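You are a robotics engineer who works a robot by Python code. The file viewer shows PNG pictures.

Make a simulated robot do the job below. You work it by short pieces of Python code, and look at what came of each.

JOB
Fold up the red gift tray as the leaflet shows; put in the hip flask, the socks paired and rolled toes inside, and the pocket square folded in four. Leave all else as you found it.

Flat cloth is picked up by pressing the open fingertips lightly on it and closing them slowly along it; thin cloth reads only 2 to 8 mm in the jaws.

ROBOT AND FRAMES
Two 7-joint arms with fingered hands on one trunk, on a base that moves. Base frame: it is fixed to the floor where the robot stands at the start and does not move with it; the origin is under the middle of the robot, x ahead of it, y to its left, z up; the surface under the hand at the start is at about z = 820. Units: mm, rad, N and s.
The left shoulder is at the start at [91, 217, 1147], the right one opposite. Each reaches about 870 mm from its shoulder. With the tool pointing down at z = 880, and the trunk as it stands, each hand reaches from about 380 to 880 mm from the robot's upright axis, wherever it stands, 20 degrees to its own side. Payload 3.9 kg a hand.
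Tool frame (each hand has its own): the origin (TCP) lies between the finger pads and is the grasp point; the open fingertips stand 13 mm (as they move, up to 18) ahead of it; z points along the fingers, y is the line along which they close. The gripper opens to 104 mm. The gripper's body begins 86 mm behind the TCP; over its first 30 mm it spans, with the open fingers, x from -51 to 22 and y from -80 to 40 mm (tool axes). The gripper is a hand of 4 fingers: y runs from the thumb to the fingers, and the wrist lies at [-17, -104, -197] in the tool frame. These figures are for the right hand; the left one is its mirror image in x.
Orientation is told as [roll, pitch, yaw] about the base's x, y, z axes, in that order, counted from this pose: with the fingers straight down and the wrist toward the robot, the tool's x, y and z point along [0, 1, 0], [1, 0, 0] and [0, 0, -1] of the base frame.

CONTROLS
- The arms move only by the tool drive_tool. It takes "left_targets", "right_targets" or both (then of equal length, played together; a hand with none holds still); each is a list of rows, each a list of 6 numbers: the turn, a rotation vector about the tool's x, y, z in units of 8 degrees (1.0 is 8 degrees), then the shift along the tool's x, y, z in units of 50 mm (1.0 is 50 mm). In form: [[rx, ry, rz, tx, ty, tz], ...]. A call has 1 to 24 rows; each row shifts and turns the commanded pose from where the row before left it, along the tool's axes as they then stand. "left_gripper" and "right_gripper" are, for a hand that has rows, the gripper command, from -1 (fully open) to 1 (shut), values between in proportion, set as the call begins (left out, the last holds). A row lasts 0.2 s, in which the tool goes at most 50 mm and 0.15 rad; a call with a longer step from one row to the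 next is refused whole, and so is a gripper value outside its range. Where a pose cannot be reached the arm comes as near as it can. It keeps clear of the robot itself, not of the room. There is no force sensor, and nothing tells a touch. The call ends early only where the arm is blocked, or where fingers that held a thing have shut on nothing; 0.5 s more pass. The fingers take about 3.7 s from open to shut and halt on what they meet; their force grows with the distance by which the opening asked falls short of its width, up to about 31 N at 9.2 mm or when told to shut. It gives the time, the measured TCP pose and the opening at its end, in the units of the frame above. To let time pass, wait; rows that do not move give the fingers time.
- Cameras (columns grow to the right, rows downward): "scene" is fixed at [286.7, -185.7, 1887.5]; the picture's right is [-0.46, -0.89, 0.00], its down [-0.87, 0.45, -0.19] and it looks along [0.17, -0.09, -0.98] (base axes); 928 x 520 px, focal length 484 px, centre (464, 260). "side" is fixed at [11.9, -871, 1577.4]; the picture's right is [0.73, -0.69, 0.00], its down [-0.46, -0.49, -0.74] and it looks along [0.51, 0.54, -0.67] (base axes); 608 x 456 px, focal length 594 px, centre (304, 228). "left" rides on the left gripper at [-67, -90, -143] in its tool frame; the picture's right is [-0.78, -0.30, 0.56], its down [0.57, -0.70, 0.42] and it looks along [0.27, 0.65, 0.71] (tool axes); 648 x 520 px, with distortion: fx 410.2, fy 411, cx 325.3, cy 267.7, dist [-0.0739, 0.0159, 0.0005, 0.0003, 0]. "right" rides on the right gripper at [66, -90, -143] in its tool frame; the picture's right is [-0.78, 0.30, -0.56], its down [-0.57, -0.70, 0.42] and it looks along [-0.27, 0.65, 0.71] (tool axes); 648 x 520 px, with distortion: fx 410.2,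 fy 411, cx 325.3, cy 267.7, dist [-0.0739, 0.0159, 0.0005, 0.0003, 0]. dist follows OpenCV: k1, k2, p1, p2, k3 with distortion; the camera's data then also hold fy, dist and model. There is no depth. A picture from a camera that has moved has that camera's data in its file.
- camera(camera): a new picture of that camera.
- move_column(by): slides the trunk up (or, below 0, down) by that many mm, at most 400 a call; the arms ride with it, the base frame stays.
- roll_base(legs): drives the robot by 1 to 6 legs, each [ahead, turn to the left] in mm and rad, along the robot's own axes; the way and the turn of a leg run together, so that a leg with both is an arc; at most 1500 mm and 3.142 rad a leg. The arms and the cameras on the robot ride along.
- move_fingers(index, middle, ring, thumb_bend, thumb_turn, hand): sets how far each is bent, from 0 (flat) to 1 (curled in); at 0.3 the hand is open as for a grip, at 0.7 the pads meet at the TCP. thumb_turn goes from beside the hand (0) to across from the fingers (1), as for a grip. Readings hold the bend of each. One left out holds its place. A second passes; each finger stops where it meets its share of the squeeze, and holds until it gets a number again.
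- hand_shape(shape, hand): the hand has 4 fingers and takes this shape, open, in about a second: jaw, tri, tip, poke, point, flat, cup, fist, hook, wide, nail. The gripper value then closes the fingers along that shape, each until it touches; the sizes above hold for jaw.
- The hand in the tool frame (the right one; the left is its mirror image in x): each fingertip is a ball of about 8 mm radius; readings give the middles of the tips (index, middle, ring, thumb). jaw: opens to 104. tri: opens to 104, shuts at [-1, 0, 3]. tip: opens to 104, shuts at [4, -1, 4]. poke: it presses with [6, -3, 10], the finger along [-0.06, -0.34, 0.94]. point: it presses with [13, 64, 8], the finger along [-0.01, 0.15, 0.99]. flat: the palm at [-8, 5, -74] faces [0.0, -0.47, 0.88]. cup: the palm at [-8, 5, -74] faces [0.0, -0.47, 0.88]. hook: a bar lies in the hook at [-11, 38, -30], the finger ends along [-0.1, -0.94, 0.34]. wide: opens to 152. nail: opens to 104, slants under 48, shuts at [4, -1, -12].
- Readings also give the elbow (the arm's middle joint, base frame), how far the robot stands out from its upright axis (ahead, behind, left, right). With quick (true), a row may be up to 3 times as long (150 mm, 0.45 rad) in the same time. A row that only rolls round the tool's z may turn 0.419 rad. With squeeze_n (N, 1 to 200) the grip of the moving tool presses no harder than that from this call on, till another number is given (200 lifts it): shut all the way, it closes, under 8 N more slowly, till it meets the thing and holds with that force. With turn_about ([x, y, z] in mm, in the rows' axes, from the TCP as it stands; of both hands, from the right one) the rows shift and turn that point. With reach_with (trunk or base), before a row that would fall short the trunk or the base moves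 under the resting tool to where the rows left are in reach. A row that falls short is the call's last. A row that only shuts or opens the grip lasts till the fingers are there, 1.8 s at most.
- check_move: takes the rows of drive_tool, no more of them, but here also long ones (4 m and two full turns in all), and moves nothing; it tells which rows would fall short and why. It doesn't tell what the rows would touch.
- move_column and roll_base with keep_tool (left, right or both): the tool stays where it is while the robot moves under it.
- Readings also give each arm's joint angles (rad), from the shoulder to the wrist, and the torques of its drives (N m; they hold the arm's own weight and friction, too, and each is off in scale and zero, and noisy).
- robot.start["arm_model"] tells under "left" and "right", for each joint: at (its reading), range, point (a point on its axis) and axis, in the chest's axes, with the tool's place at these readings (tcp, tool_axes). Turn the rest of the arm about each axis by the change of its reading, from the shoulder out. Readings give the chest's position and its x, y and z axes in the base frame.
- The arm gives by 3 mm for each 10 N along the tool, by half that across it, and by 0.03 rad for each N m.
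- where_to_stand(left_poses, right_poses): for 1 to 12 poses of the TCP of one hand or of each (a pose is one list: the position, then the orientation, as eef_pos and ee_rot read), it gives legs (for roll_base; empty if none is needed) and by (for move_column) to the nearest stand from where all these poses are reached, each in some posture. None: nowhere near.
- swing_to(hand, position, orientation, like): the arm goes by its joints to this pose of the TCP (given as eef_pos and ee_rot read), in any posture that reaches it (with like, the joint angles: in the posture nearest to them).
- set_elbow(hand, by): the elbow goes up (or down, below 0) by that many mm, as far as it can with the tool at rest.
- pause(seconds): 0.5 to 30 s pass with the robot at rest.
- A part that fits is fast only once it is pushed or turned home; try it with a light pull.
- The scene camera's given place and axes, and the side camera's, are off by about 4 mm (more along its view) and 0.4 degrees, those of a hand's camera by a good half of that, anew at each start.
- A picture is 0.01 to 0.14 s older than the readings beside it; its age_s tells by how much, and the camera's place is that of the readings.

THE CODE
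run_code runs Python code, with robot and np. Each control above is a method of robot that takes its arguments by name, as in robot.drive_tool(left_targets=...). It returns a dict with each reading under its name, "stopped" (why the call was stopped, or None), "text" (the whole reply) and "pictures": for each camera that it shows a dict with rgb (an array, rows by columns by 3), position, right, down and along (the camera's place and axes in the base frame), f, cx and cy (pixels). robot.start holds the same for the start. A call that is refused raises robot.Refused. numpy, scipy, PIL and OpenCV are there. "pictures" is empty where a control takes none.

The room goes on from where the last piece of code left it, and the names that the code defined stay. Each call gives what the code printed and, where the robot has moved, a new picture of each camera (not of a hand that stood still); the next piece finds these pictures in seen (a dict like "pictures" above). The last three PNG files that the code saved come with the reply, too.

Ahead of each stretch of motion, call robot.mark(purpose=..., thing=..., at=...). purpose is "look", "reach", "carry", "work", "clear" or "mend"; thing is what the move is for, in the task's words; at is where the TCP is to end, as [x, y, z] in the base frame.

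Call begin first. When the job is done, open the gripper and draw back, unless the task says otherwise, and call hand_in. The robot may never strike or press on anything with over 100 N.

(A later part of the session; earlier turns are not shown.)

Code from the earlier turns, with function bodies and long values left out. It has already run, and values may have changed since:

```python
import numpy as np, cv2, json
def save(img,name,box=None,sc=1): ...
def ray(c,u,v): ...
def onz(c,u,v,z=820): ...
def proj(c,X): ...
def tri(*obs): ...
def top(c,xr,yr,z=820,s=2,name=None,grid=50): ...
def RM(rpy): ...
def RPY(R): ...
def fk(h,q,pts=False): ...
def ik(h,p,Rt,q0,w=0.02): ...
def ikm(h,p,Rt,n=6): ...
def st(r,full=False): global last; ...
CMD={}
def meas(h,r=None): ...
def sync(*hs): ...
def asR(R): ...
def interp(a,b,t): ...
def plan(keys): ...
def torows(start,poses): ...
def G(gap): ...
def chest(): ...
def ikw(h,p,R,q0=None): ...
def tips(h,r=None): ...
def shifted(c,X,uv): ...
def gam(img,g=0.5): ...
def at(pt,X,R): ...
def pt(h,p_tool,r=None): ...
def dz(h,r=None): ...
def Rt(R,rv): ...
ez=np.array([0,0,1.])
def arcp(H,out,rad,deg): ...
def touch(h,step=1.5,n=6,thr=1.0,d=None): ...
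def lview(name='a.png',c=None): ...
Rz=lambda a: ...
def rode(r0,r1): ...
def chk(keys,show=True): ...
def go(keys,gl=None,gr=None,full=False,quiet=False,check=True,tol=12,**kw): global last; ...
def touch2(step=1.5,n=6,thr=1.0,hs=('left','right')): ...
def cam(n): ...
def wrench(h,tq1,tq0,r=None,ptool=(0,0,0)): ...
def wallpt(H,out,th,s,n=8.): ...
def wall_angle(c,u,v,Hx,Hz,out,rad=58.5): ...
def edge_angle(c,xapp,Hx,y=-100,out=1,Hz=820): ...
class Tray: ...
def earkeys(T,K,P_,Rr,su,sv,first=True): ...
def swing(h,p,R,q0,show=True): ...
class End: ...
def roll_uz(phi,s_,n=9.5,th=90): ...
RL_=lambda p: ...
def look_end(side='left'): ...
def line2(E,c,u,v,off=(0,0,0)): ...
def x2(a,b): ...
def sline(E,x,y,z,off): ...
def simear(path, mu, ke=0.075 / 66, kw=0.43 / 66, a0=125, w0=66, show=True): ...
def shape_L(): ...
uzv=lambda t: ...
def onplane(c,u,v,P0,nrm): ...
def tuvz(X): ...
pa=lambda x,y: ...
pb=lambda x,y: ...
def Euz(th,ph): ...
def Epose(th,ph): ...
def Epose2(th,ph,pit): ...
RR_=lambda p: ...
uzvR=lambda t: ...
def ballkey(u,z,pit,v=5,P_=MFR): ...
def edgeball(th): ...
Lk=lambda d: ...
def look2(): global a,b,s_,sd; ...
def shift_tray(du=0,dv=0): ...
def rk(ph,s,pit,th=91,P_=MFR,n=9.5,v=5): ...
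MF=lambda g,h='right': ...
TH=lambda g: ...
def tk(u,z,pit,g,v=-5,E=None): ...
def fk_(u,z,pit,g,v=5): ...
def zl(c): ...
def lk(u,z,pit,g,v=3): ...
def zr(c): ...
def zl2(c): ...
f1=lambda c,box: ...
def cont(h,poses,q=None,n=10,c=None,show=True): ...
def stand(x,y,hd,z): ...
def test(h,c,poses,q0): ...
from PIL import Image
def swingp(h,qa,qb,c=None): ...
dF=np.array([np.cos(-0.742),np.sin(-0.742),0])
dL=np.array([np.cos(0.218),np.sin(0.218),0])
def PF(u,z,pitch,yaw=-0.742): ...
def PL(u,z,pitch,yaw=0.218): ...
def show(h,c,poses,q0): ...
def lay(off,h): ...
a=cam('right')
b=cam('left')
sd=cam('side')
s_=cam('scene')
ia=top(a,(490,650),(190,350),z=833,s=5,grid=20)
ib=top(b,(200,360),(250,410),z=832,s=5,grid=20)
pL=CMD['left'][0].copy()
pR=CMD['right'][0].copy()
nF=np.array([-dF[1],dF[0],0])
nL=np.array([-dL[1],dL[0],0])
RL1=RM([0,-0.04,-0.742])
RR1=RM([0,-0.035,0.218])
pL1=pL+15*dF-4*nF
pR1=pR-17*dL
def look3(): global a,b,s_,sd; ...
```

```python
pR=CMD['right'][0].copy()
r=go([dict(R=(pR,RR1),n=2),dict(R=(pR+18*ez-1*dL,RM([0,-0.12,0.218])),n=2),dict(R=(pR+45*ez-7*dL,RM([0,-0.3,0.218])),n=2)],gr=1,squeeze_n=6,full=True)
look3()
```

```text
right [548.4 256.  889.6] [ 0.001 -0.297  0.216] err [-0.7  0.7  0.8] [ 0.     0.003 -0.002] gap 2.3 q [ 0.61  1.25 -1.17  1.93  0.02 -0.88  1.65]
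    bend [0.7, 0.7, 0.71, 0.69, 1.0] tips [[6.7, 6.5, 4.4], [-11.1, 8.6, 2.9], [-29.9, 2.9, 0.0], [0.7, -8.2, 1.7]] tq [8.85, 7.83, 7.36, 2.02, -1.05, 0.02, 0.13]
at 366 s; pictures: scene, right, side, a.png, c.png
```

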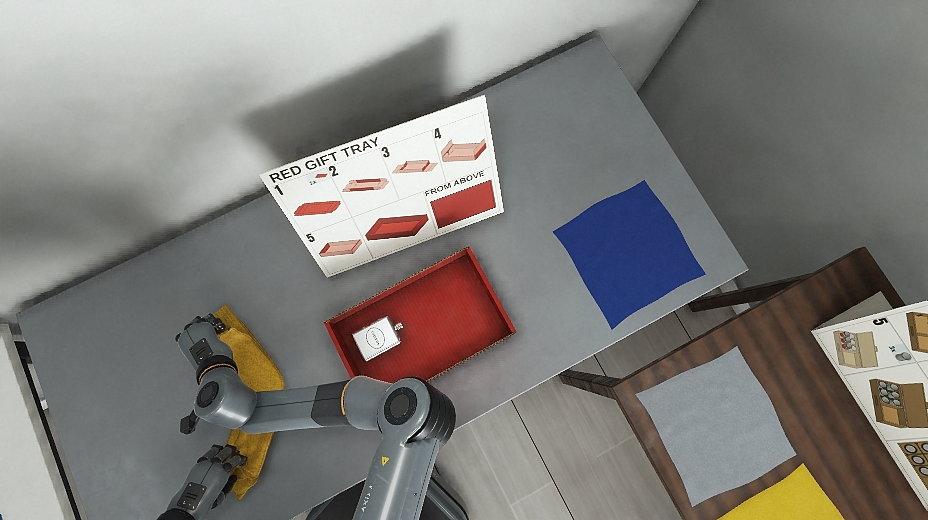

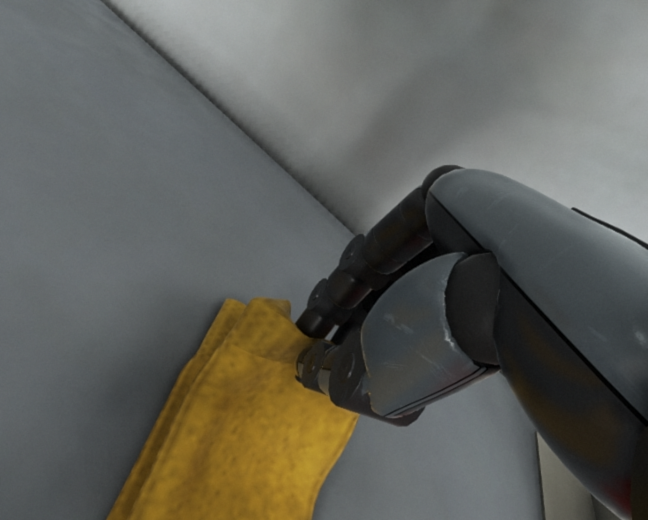

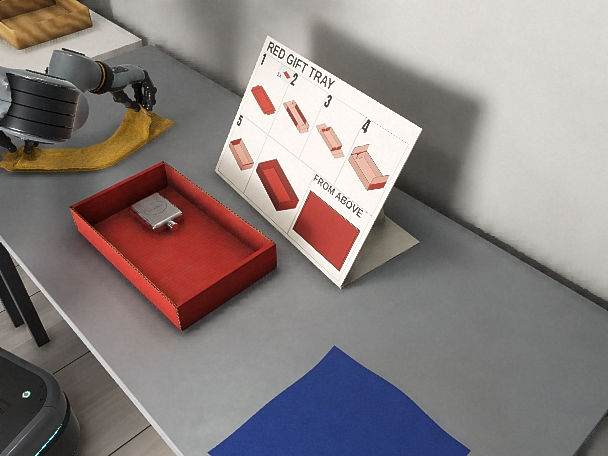

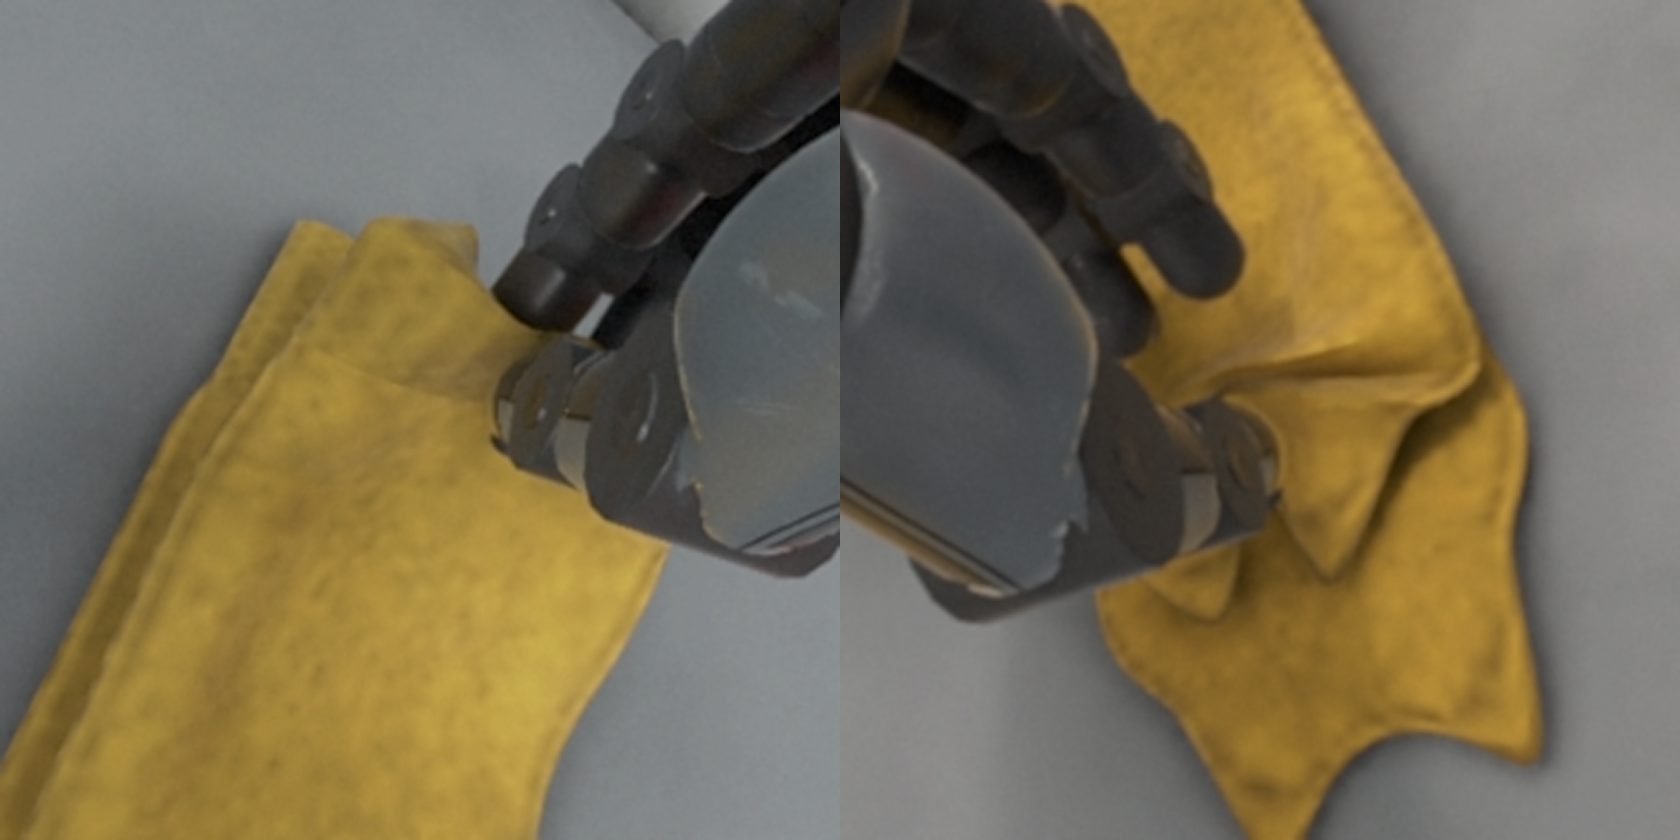

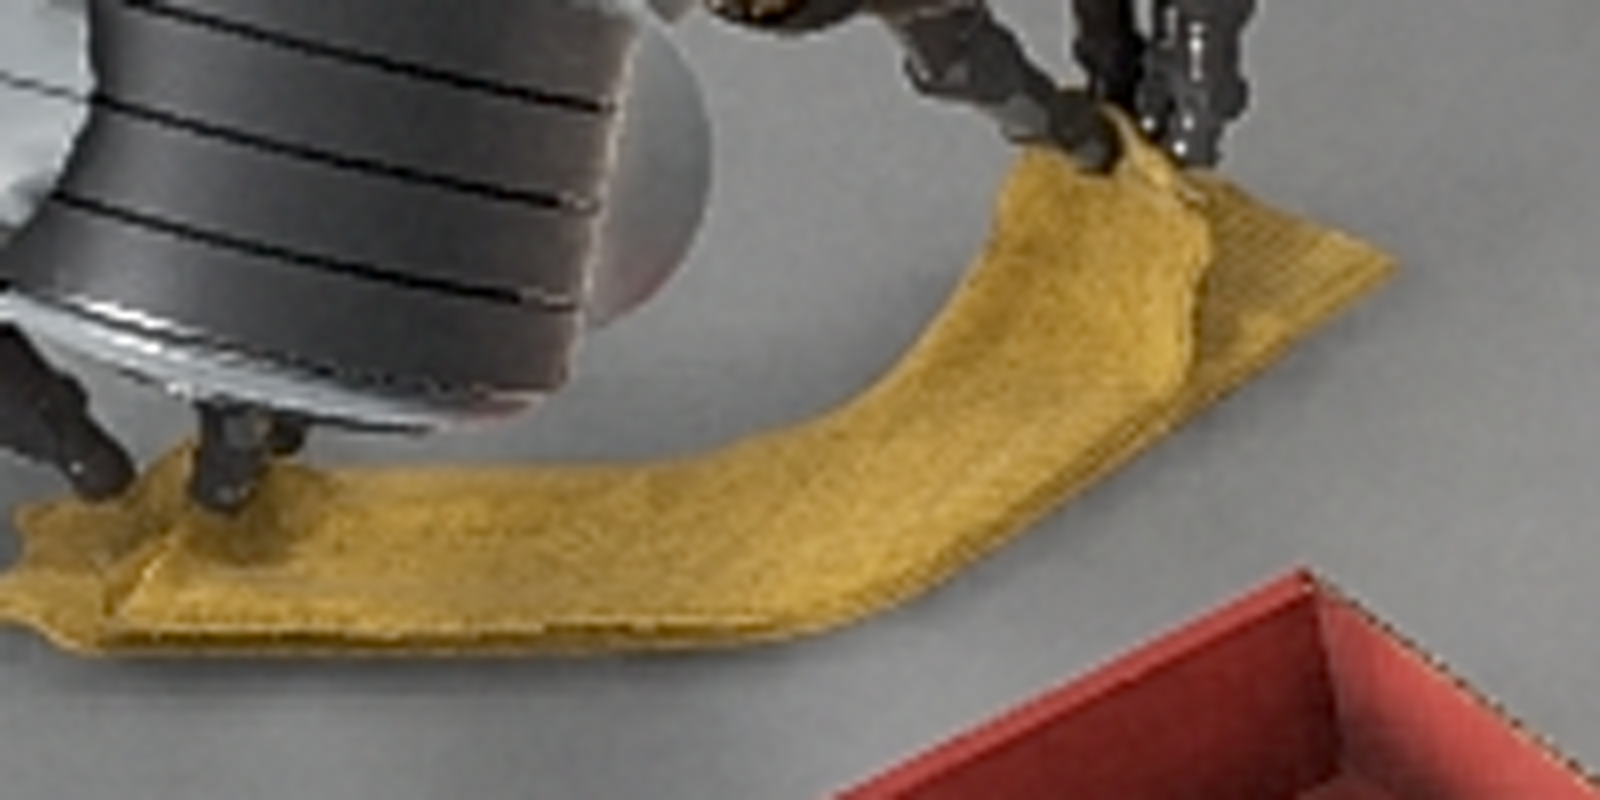

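```python
RR2=RM([0,-0.45,0.218])
r=go([dict(R=(pR+30*ez+21*dL+1.5*nL,RR2),n=4)],quiet=True)
r=go([dict(R=(pR+30*ez+21*dL+1.5*nL,RR2),n=3),dict(R=(pR+45*ez+21*dL+1.5*nL,RR2),n=3)],gr=G(45),squeeze_n=200)
look3()
```

```text
right [575.7 263.2 889.2] [ 0.    -0.45   0.216] err [-0.4  0.4  0.4] [-0.     0.    -0.002] gap 42.8 q [ 0.57  1.17 -1.15  1.8  -0.23 -0.84  1.78]
at 370 s; pictures: scene, right, side, a.png, c.png
```

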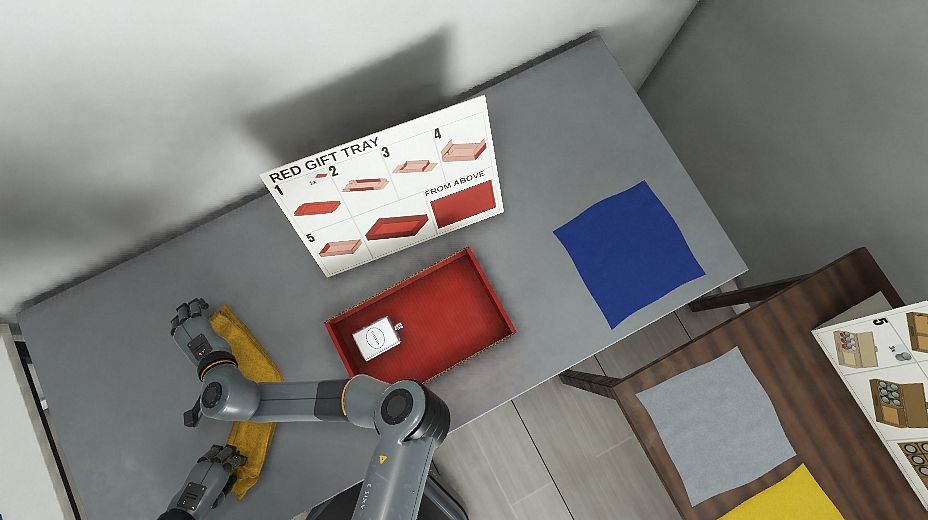

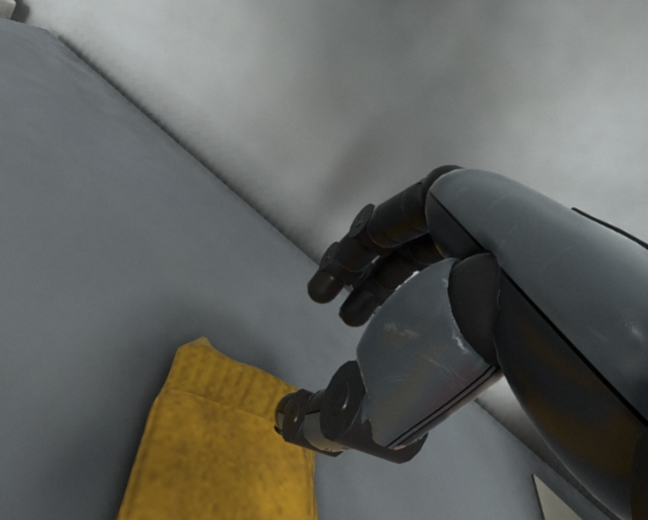

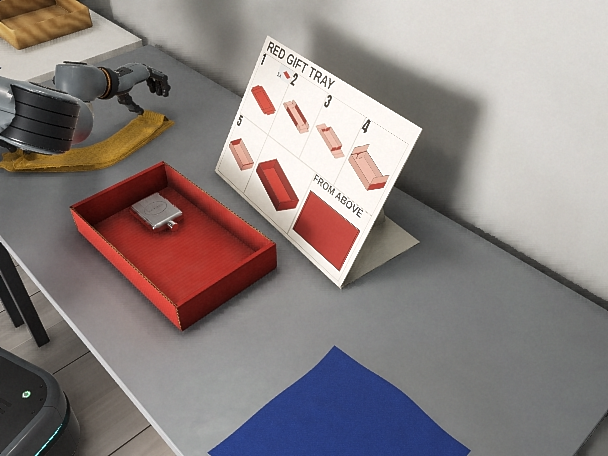

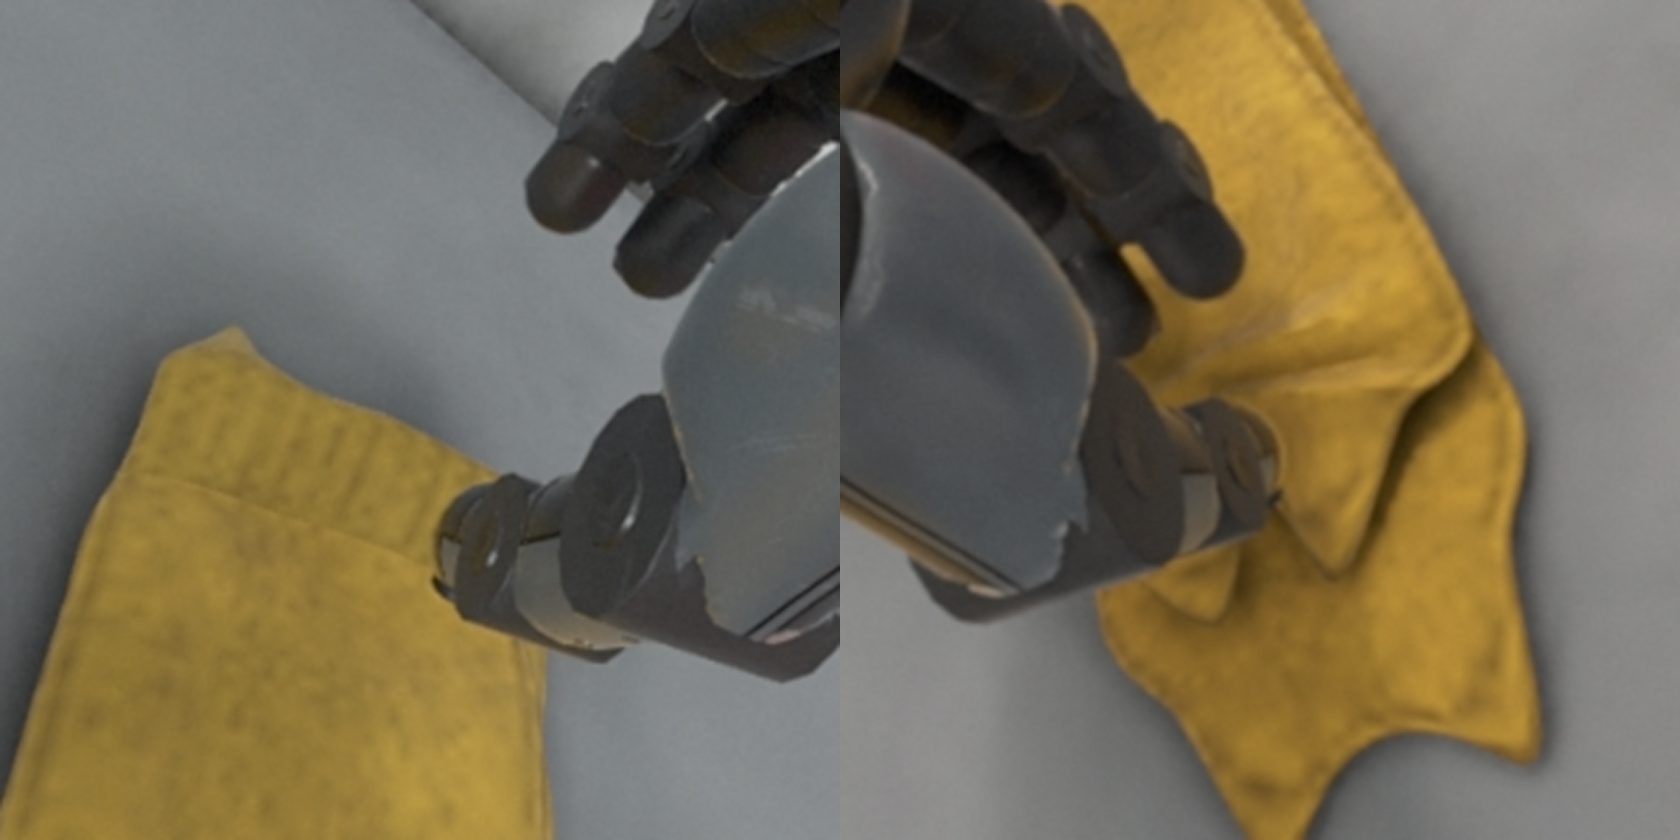

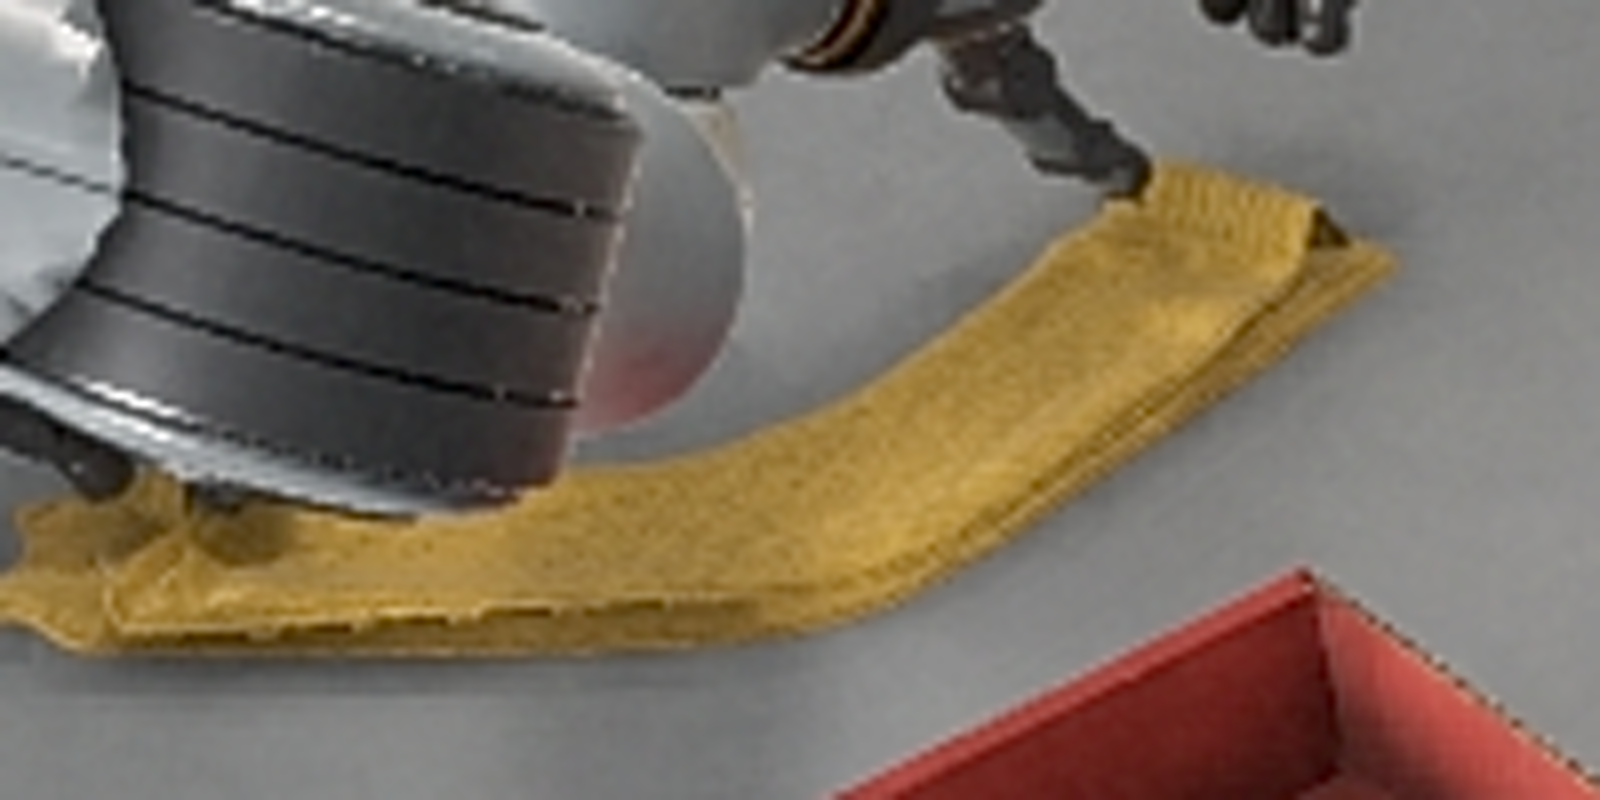

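```python
toe0=np.array([243,366,0.])
def topF(c,z,name=None,ur=(-30,240),wr=(-80,80),s=4,org=None,d=None,g=0.8):
    org=toe0 if org is None else org; d=dF if d is None else d; n=np.array([-d[1],d[0],0])
    us=np.arange(ur[1],ur[0],-1/s); ws=np.arange(wr[1],wr[0],-1/s); W,U=np.meshgrid(ws,us)
    P=org[None,None]*[1,1,0]+U[...,None]*d+W[...,None]*n+z*ez
    uv=proj(c,P).astype(np.float32); im=gam(cv2.remap(np.ascontiguousarray(c['rgb']),uv[...,0],uv[...,1],cv2.INTER_CUBIC),g).copy()
    for u in range(int(np.ceil(ur[0]/20))*20,int(ur[1])+1,20):
        r_=int((ur[1]-u)*s); cv2.putText(im,str(u),(2,r_+4),0,0.45,(0,255,255),1)
        for w in range(int(np.ceil(wr[0]/20))*20,int(wr[1])+1,20): cv2.drawMarker(im,(int((wr[1]-w)*s),r_),(0,255,255),cv2.MARKER_CROSS,7,1)
    for w in range(int(np.ceil(wr[0]/20))*20,int(wr[1])+1,20): cv2.putText(im,str(w),(int((wr[1]-w)*s)-10,12),0,0.45,(0,255,255),1)
    if name: Image.fromarray(im).save(name)
    return im
def UW(p,org=None,d=None):
    org=toe0 if org is None else org; d=dF if d is None else d; n=np.array([-d[1],d[0],0]); q=np.array(p)-org
    return np.stack([q@d,q@n,np.array(p)[...,2]],-1).round(1)
Image.fromarray(np.hstack([topF(b,828),topF(s_,832,org=toe0+[14,3,0])])).save('a.png')
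print(UW(tips('left')))
ks=[dict(R=((520,200,935),RM([0,-0.2,0.4]))),dict(R=((345,60,930),RM([0,0,0.85])))]
chk(ks); qs=cont('right',[CMD['right']]+[k['R'] for k in ks])
p,R,Pn,Ax=fk('right',qs[-1],True); c_,A_=chest(); print((c_+Pn@A_.T).round(0))
```

```text
[[ 80.  -14.  858.3]
 [ 80.8   5.4 857.7]
 [ 79.9  25.9 860.2]
 [ 45.8  -5.5 857.2]]
9 rows; ok
right [520. 200. 935.] [ 0.09  1.24 -0.46  2.12  0.44 -0.83  0.94] err 0.0 margin 0.39
right [345.  60. 930.] [ 1.    2.26 -1.92  2.28 -0.39  0.21  1.63] err 0.0 margin 0.24
[[   3.  174. 1228.]
 [  42.  117. 1237.]
 [  41.   40. 1278.]
 [  58. -149. 1355.]
 [ 132. -141. 1269.]
 [ 289.  -30. 1127.]
 [ 311.   -5. 1083.]]
at 370 s; pictures: scene, side, a.png
```

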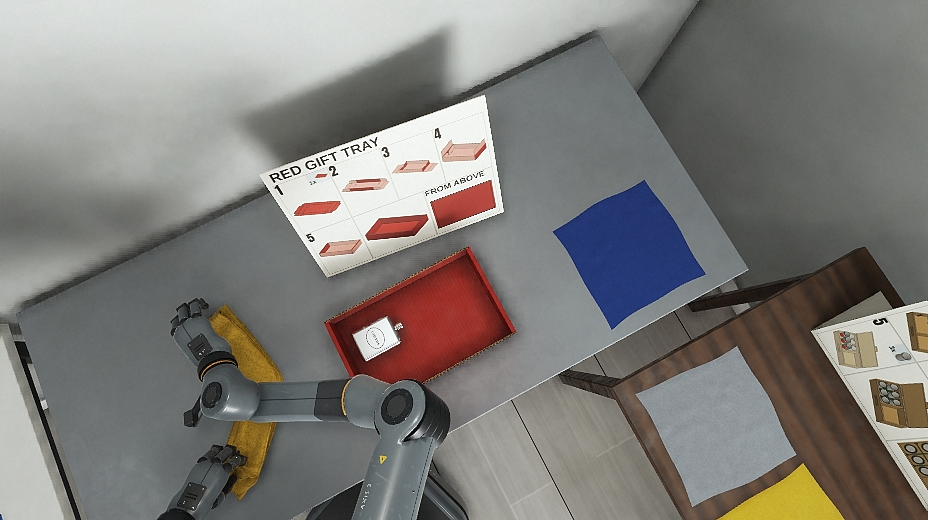

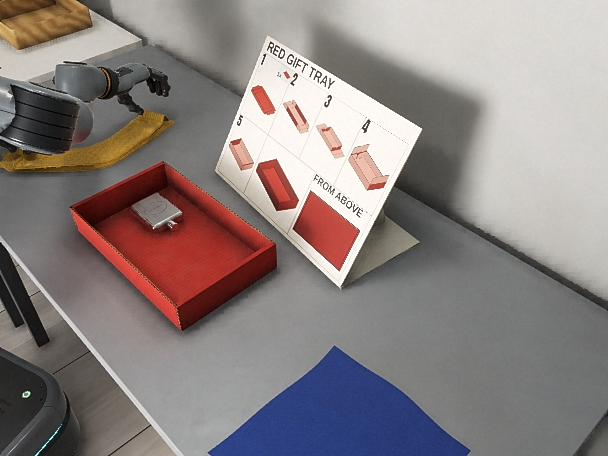

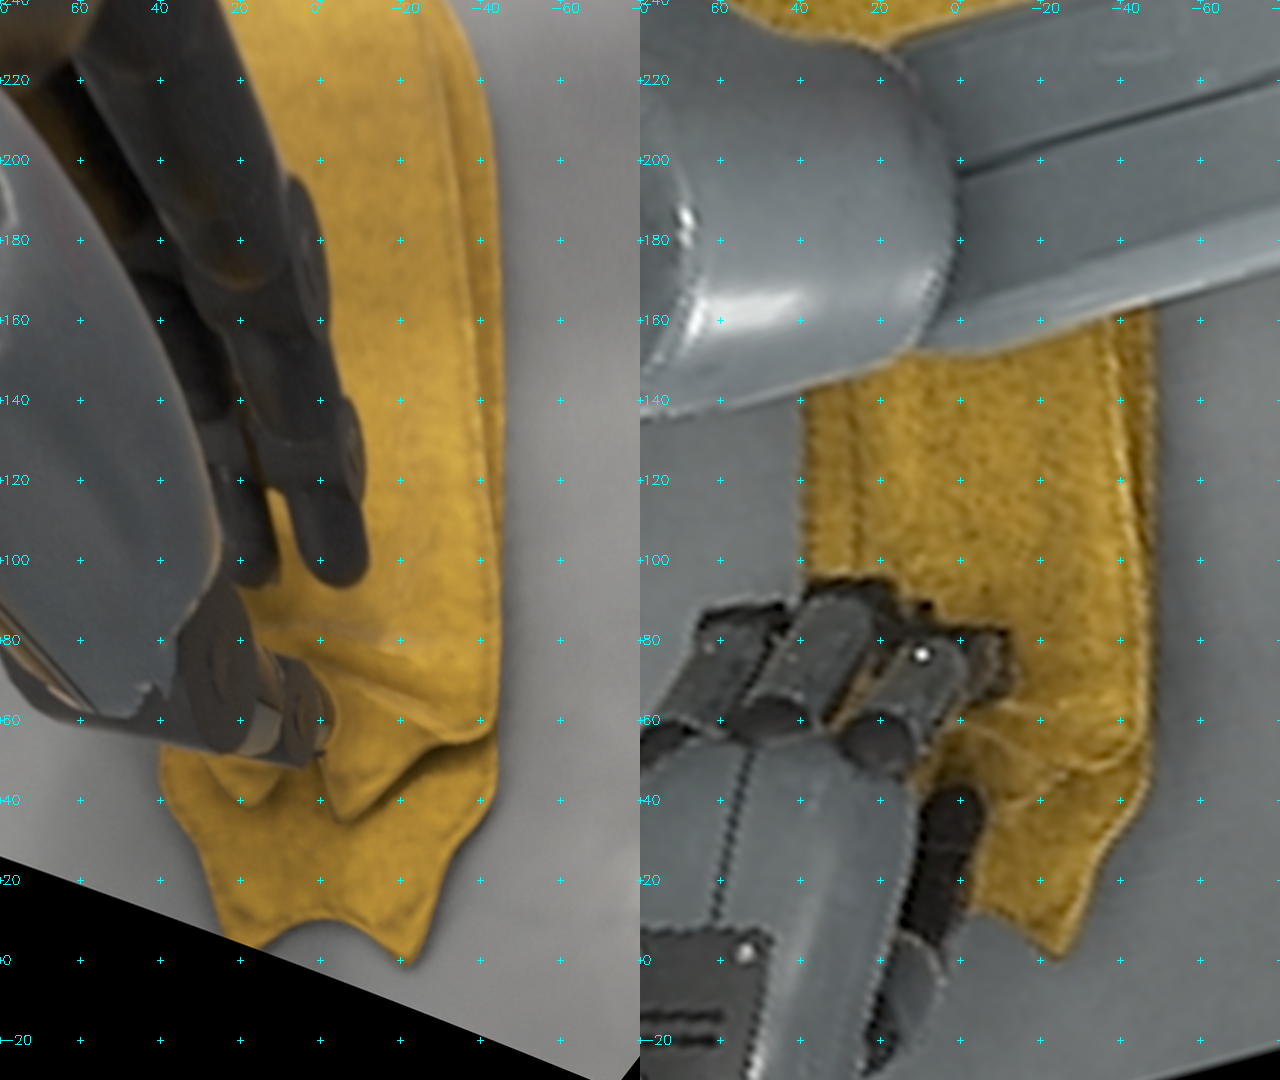

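```python
def vcam(h,p,R):
    R=asR(R); sg=1 if h=='right' else -1
    c=dict(seen[h]) if h in seen else dict(a if h=='right' else b)
    c['position']=np.array(p)+R@np.array([66*sg,-90,-143.]); c['right']=R@np.array([-0.78,0.30*sg,-0.56*sg]); c['down']=R@np.array([-0.57*sg,-0.70,0.42]); c['along']=R@np.array([-0.27*sg,0.65,0.71]); return c
pts=np.array([toe0+u*dF+w*nF+845*ez for u,w in [(40,-45),(100,-45),(100,45),(200,-45)]])
for p_,R_ in [((345,60,930),[0,0,0.85]),((390,90,930),[0,0,1.0]),((400,80,925),[0,0.15,1.1]),((420,100,930),[0,0.2,1.2]),((370,70,920),[0,0.2,0.9])]:
    c=vcam('right',p_,R_); print(p_,R_,c['position'].round(0),proj(c,pts).round(0).tolist())
    qs=cont('right',[CMD['right'],((520,200,935),RM([0,-0.1,0.5])),(p_,RM(R_))],show=False); print('   ',qs[-1].round(2),(c_+A_@fk('right',qs[-1],True)[2][3]).round(0))
```

```text
(345, 60, 930) [0, 0, 0.85] [ 236.   36. 1073.] [[14.0, 39.0], [94.0, 99.0], [170.0, 53.0], [217.0, 191.0]]
    [-0.59  0.63  0.46  2.46  1.12 -1.34 -0.38] [ -44. -100. 1035.]
(390, 90, 930) [0, 0, 1.0] [ 286.   50. 1073.] [[-7.0, 45.0], [66.0, 113.0], [165.0, 74.0], [184.0, 223.0]]
    [-0.47  0.93  0.34  2.31  1.27 -1.19 -0.38] [  25. -141. 1077.]
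(400, 80, 925) [0, 0.15, 1.1] [ 311.   50. 1080.] [[39.0, -10.0], [101.0, 62.0], [206.0, 29.0], [204.0, 180.0]]
    [-0.42  1.23  0.24  2.22  1.41 -1.14 -0.37] [  74. -166. 1142.]
(420, 100, 930) [0, 0.2, 1.2] [ 337.   68. 1088.] [[45.0, -10.0], [98.0, 65.0], [213.0, 36.0], [189.0, 193.0]]
    [-0.23  1.51  0.01  2.15  1.57 -1.01 -0.39] [ 128. -163. 1207.]
(370, 70, 920) [0, 0.2, 0.9] [ 281.   64. 1078.] [[6.0, -15.0], [90.0, 55.0], [185.0, -1.0], [220.0, 164.0]]
    [-0.51  1.07  0.29  2.34  1.18 -1.25 -0.16] [  35. -158. 1110.]
at 370 s; pictures: none, as the robot has not moved
```

```python
robot.mark(purpose='work',thing='socks',at=[281,329,843])
def PFt(uf,zf,g,pitch,w=0.,yaw=-0.742,org=None,d=None,h='left'):
    "pose with the finger tips' line centre at (uf,zf); w is the thumb's line"
    org=toe0 if org is None else org; d=dF if d is None else d; n=np.array([-d[1],d[0],0])
    return at((0,7+g/2,4.2),org*[1,1,0]+uf*d+w*n+zf*ez,RM([0,pitch,yaw]))
w0=-5
ks=[dict(L=PFt(82,860,48,-0.06,w0),R=((520,200,935),RM([0,-0.15,0.5])),n=4),dict(L=PFt(82,857,48,-0.1,w0),R=((430,125,932),RM([0,0,0.7])),n=3),dict(L=PFt(82,841,48,-0.1,w0),R=((370,80,930),RM([0,0,0.82])),n=3)]
r=go(ks,gl=G(48),full=True); print(UW(tips('left')),r['right_elbow'])
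r=touch('left',step=1.5,n=5,thr=1.0); print(UW(tips('left')))
```

```text
left [276.4 328.  842.5] [-0.005 -0.102 -0.742] err [-0.6 -0.   0.4] [-0.005  0.002 -0.001] gap 47.0 q [ 0.45  0.55 -1.22  2.1   0.33 -0.97  0.4 ]
    bend [0.52, 0.52, 0.51, 0.51, 1.0] tips [[-10.1, 31.7, 3.7], [10.7, 32.5, 3.4], [32.2, 32.0, 0.9], [-0.3, -33.3, 3.5]] tq [11.0, -1.18, 5.5, 6.56, -1.14, 0.67, 0.36]
right [369.7  80.5 930.8] [ 0.003 -0.001  0.815] err [-0.3  0.5  0.8] [ 0.003  0.002 -0.005] gap 42.8 q [ 0.56  2.21 -1.38  2.45  0.84 -0.04  0.63]
    bend [0.53, 0.53, 0.53, 0.54, 1.0] tips [[9.8, 30.4, 4.6], [-10.9, 30.2, 4.2], [-31.4, 30.0, 1.3], [-0.4, -31.0, 3.2]] tq [3.58, 8.14, 4.33, -0.74, -0.38, 1.03, 0.07]
[[ 82.2 -15.5 842.1]
 [ 83.    5.2 842.4]
 [ 82.3  26.7 844.7]
 [ 17.5  -5.8 835.6]] [94.0, -134.0, 1373.0]
0 cmd [277.  328.  840.6] meas [276.3 327.7 841.5] err 0.5 df 0.0 F (array([-1. ,  1.3,  1. ]), 0.75)
1 cmd [277.  328.  839.1] meas [276.8 327.7 839.6] err 0.1 df 0.0 F (array([-0.9,  1.1,  0.6]), 1.04)
2 cmd [277.  328.  837.6] meas [277.  327.6 838.7] err 0.7 df 0.0 F (array([ 0.6,  0.1, -0.3]), 1.08)
3 cmd [277.  328.  836.1] meas [277.  327.4 838.4] err 1.9 df 0.0 F (array([-1.8,  2. ,  4.5]), 0.59)
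[[ 83.1 -15.6 837.9]
 [ 83.8   5.2 838.3]
 [ 83.1  26.8 840.6]
 [ 18.4  -5.8 831.6]]
at 375 s; pictures: scene, right, left, side
```

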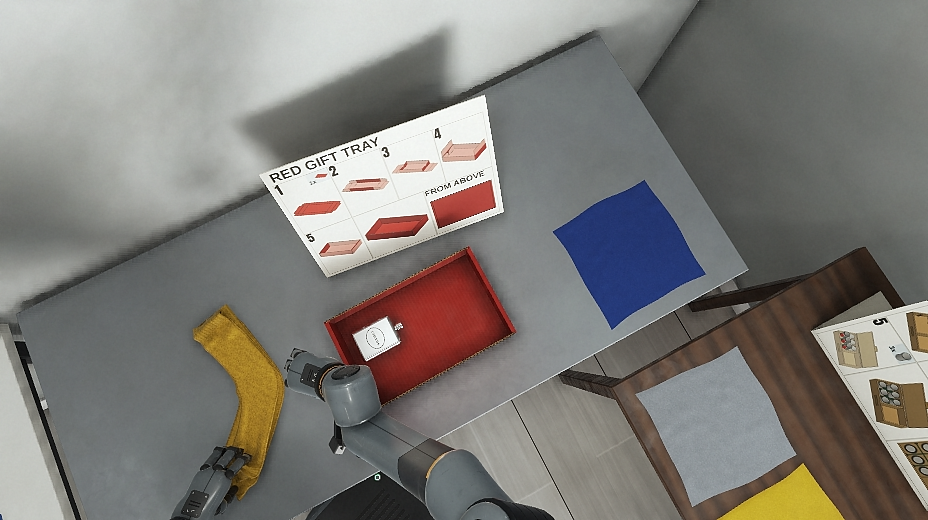

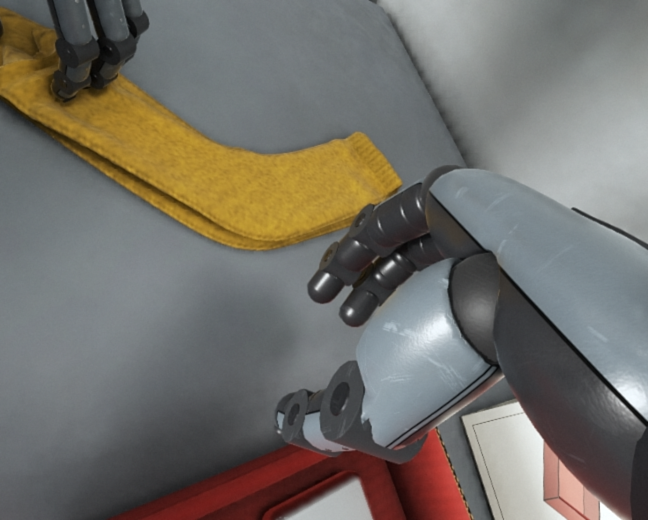

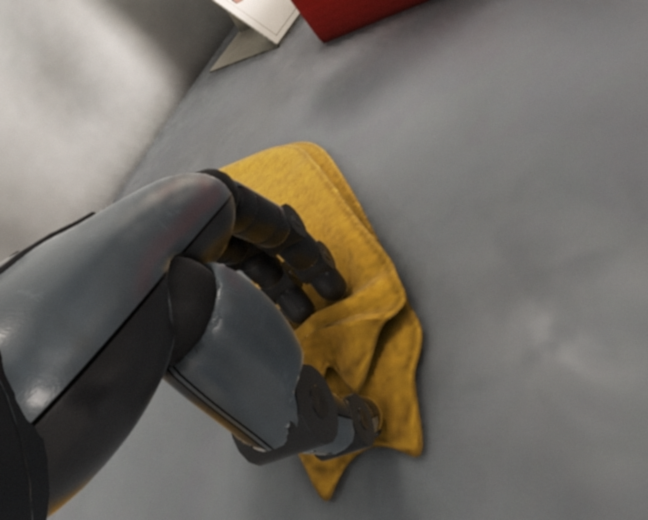

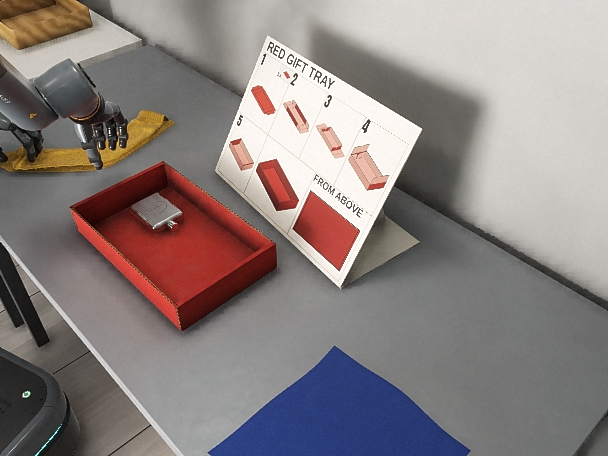

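```python
Fz=(CMD['left'][0]+CMD['left'][1]@np.array([0,31,4.2]))[2]; print(Fz)
ks=[dict(L=PFt(82,Fz+0.3,48,-0.1,w0),n=1),dict(L=PFt(82,Fz+0.5,26,-0.145,w0),n=5),dict(L=PFt(82,Fz+1.0,6,-0.23,w0),n=5),dict(L=PFt(82,Fz+1.5,4,-0.23,w0),n=2)]
r=go(ks,gl=1,squeeze_n=7,full=True); print(UW(tips('left')))
def look4(box=(0,0,300,260)):
    global a,b,sd,s_
    a=cam('right'); b=cam('left'); sd=cam('side'); s_=cam('scene')
    ia=gam(a['rgb'],0.75)[box[1]:box[3],box[0]:box[2]]; k=840/ia.shape[0]
    Image.fromarray(np.hstack([cv2.resize(ia,(int(ia.shape[1]*k),840),interpolation=cv2.INTER_CUBIC),cv2.resize(gam(b['rgb'],0.75)[220:520,210:510],(840,840),interpolation=cv2.INTER_CUBIC)])).save('a.png')
    Image.fromarray(np.hstack([cv2.resize(gam(sd['rgb'],0.75)[90:190,0:200],(1200,600),interpolation=cv2.INTER_CUBIC),cv2.resize(gam(s_['rgb'],0.8)[370:520,170:320],(600,600),interpolation=cv2.INTER_CUBIC)])).save('c.png')
look4((0,0,220,200))
```

```text
835.0
left [292.  313.7 840.3] [-0.003 -0.228 -0.74 ] err [-0.9  0.2  1.8] [-0.001  0.003  0.001] gap 0.0 q [ 0.39  0.53 -1.21  2.04  0.24 -0.81  0.4 ]
    bend [0.69, 0.7, 0.71, 0.7, 1.0] tips [[-6.8, 4.4, 3.8], [10.8, 4.5, 5.1], [28.7, 2.0, 1.1], [1.3, -12.2, 3.9]] tq [10.4, -1.57, 4.57, 5.46, -0.84, 0.46, 0.27]
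[[ 76.6 -12.2 837.6]
 [ 77.    5.4 836.3]
 [ 73.6  23.3 839.6]
 [ 60.4  -4.2 833.7]]
at 380 s; pictures: scene, left, side, a.png, c.png
```

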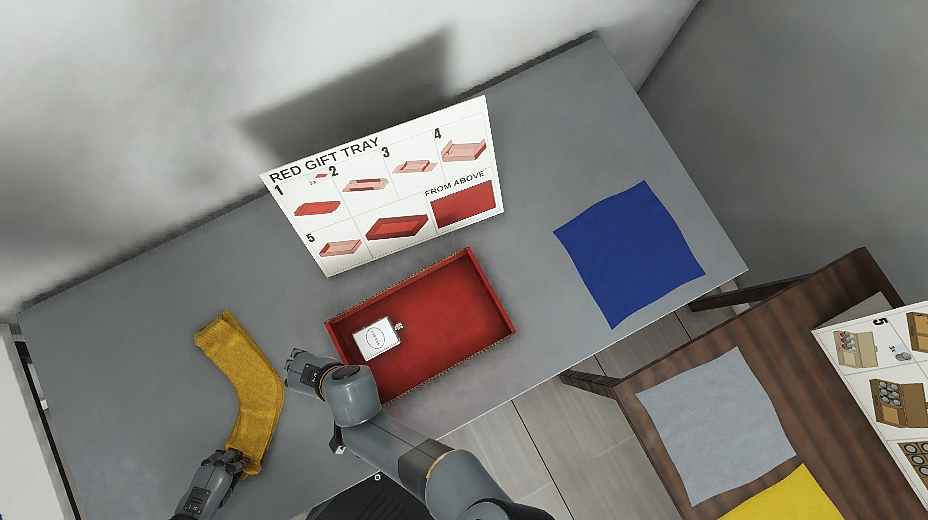

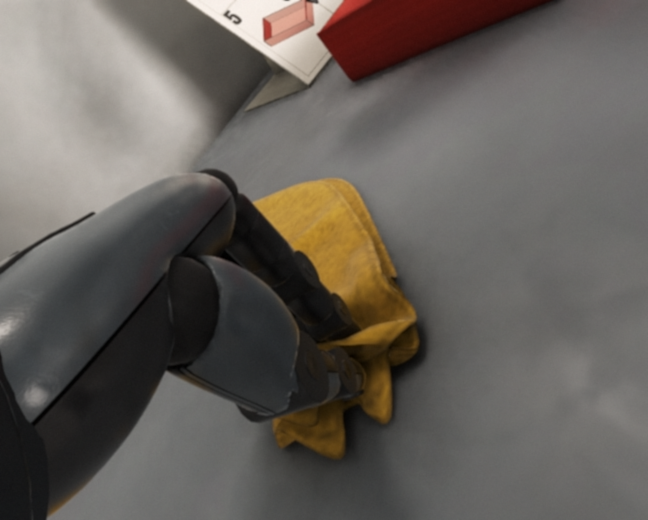

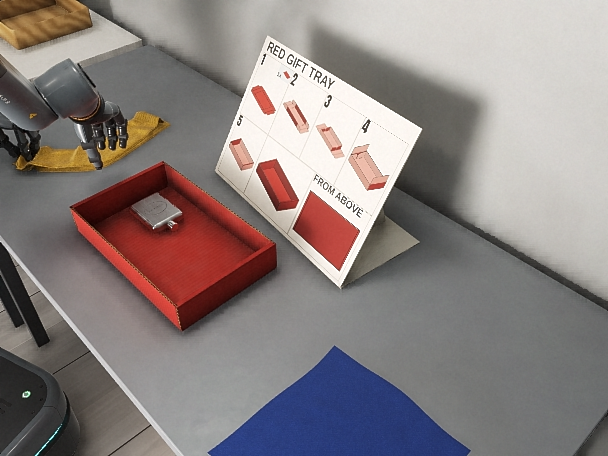

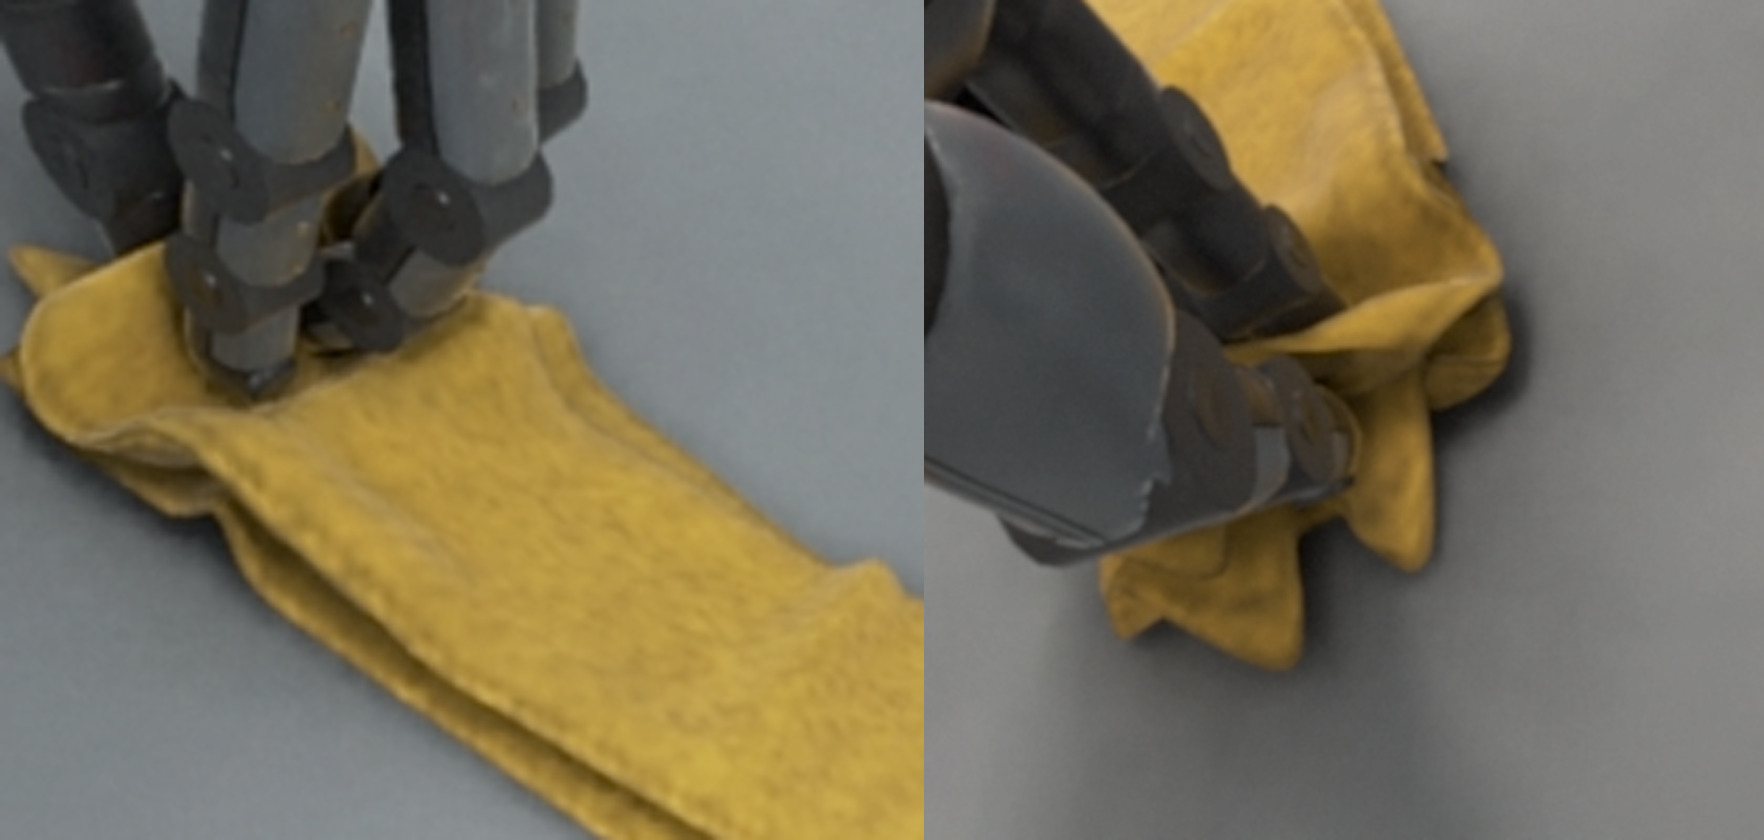

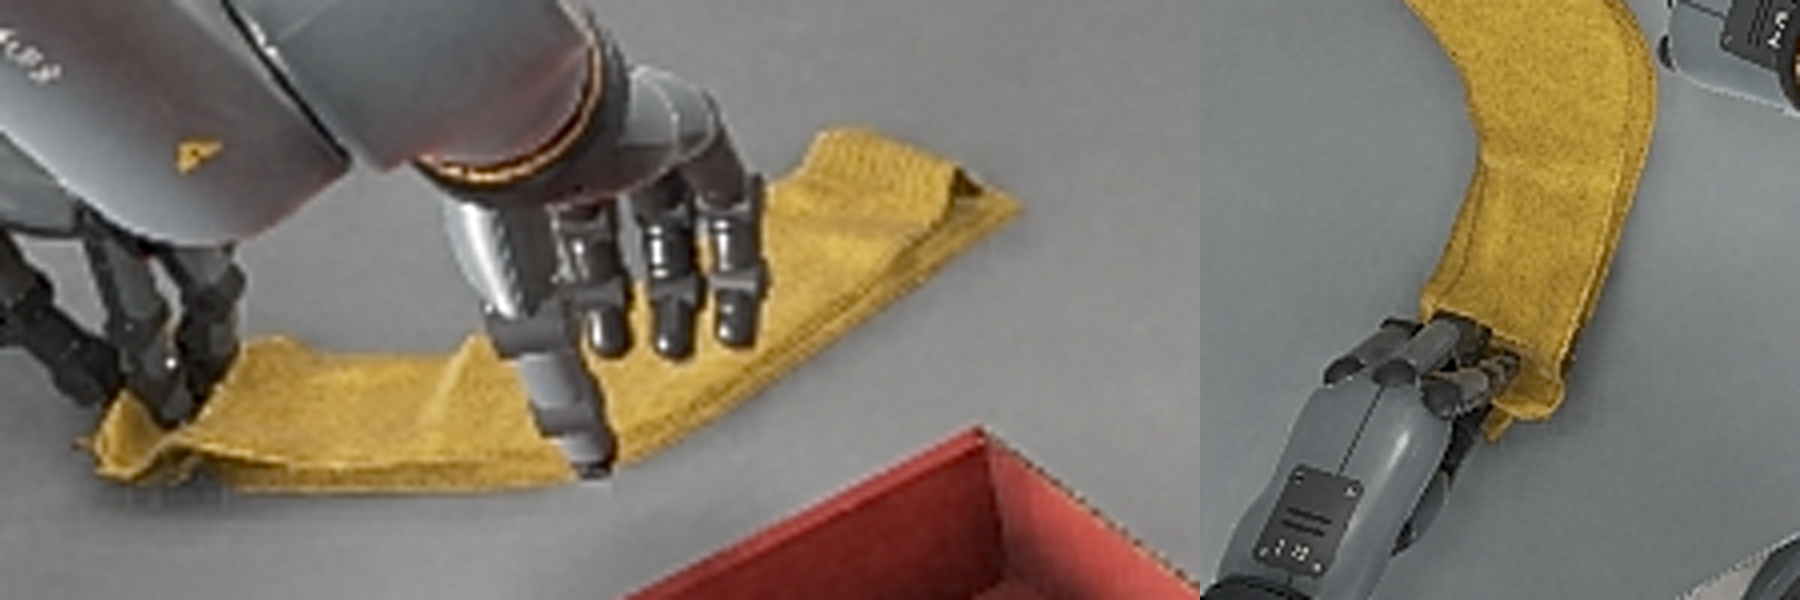

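```python
def PFf(uf,zf,yf,pitch,w=0.,yaw=-0.742,org=None,d=None):
    org=toe0 if org is None else org; d=dF if d is None else d; n=np.array([-d[1],d[0],0])
    return at((0,yf,4.2),org*[1,1,0]+uf*d+w*n+zf*ez,RM([0,pitch,yaw]))
ks=[dict(L=PFf(74,843,4.5,-0.1,w0),n=2),dict(L=PFf(77,848,4.5,0.3,w0),w=0.11),dict(L=PFf(84,848,4.5,0.7,w0),w=0.11),dict(L=PFf(88,846,4.5,0.95,w0),w=0.1)]
chk(ks); qs=cont('left',[CMD['left']]+[k['L'] for k in ks])
r=go(ks,full=True); print(UW(tips('left')),r['left_elbow'])
look4((0,0,220,200))
```

```text
13 rows; ok
left [291. 316. 847.] [ 0.43  0.46 -1.17  2.05  0.34 -1.02  0.34] err 0.0 margin 0.47
left [294. 312. 853.] [ 1.11  0.44 -1.5   1.91  0.88 -1.15  0.69] err 0.0 margin 0.47
left [301. 306. 854.] [ 1.46  0.16 -1.63  1.51  1.47 -1.27  0.56] err 0.0 margin 0.56
left [305. 302. 852.] [ 1.5  -0.1  -1.66  1.1   1.68 -1.47  0.38] err 0.0 margin 0.30
left [304.6 301.4 853.3] [-0.007  0.953 -0.744] err [-0.5 -0.9  1.2] [-0.001  0.005  0.004] gap 0.0 q [ 1.22 -0.12 -1.37  1.09  1.27 -1.7   0.35]
    bend [0.7, 0.71, 0.71, 0.7, 1.0] tips [[-6.9, 3.4, 4.2], [11.3, 4.5, 4.9], [28.7, 2.0, 1.1], [1.5, -14.2, 3.8]] tq [16.1, -0.39, 6.66, 2.36, -0.81, -0.37, 0.33]
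[[ 87.6 -12.9 848.1]
 [ 87.6   5.3 846.7]
 [ 89.2  22.7 850.9]
 [ 77.7  -4.4 862.7]] [156.9, 504.0, 1122.0]
at 383 s; pictures: scene, left, side, a.png, c.png
```

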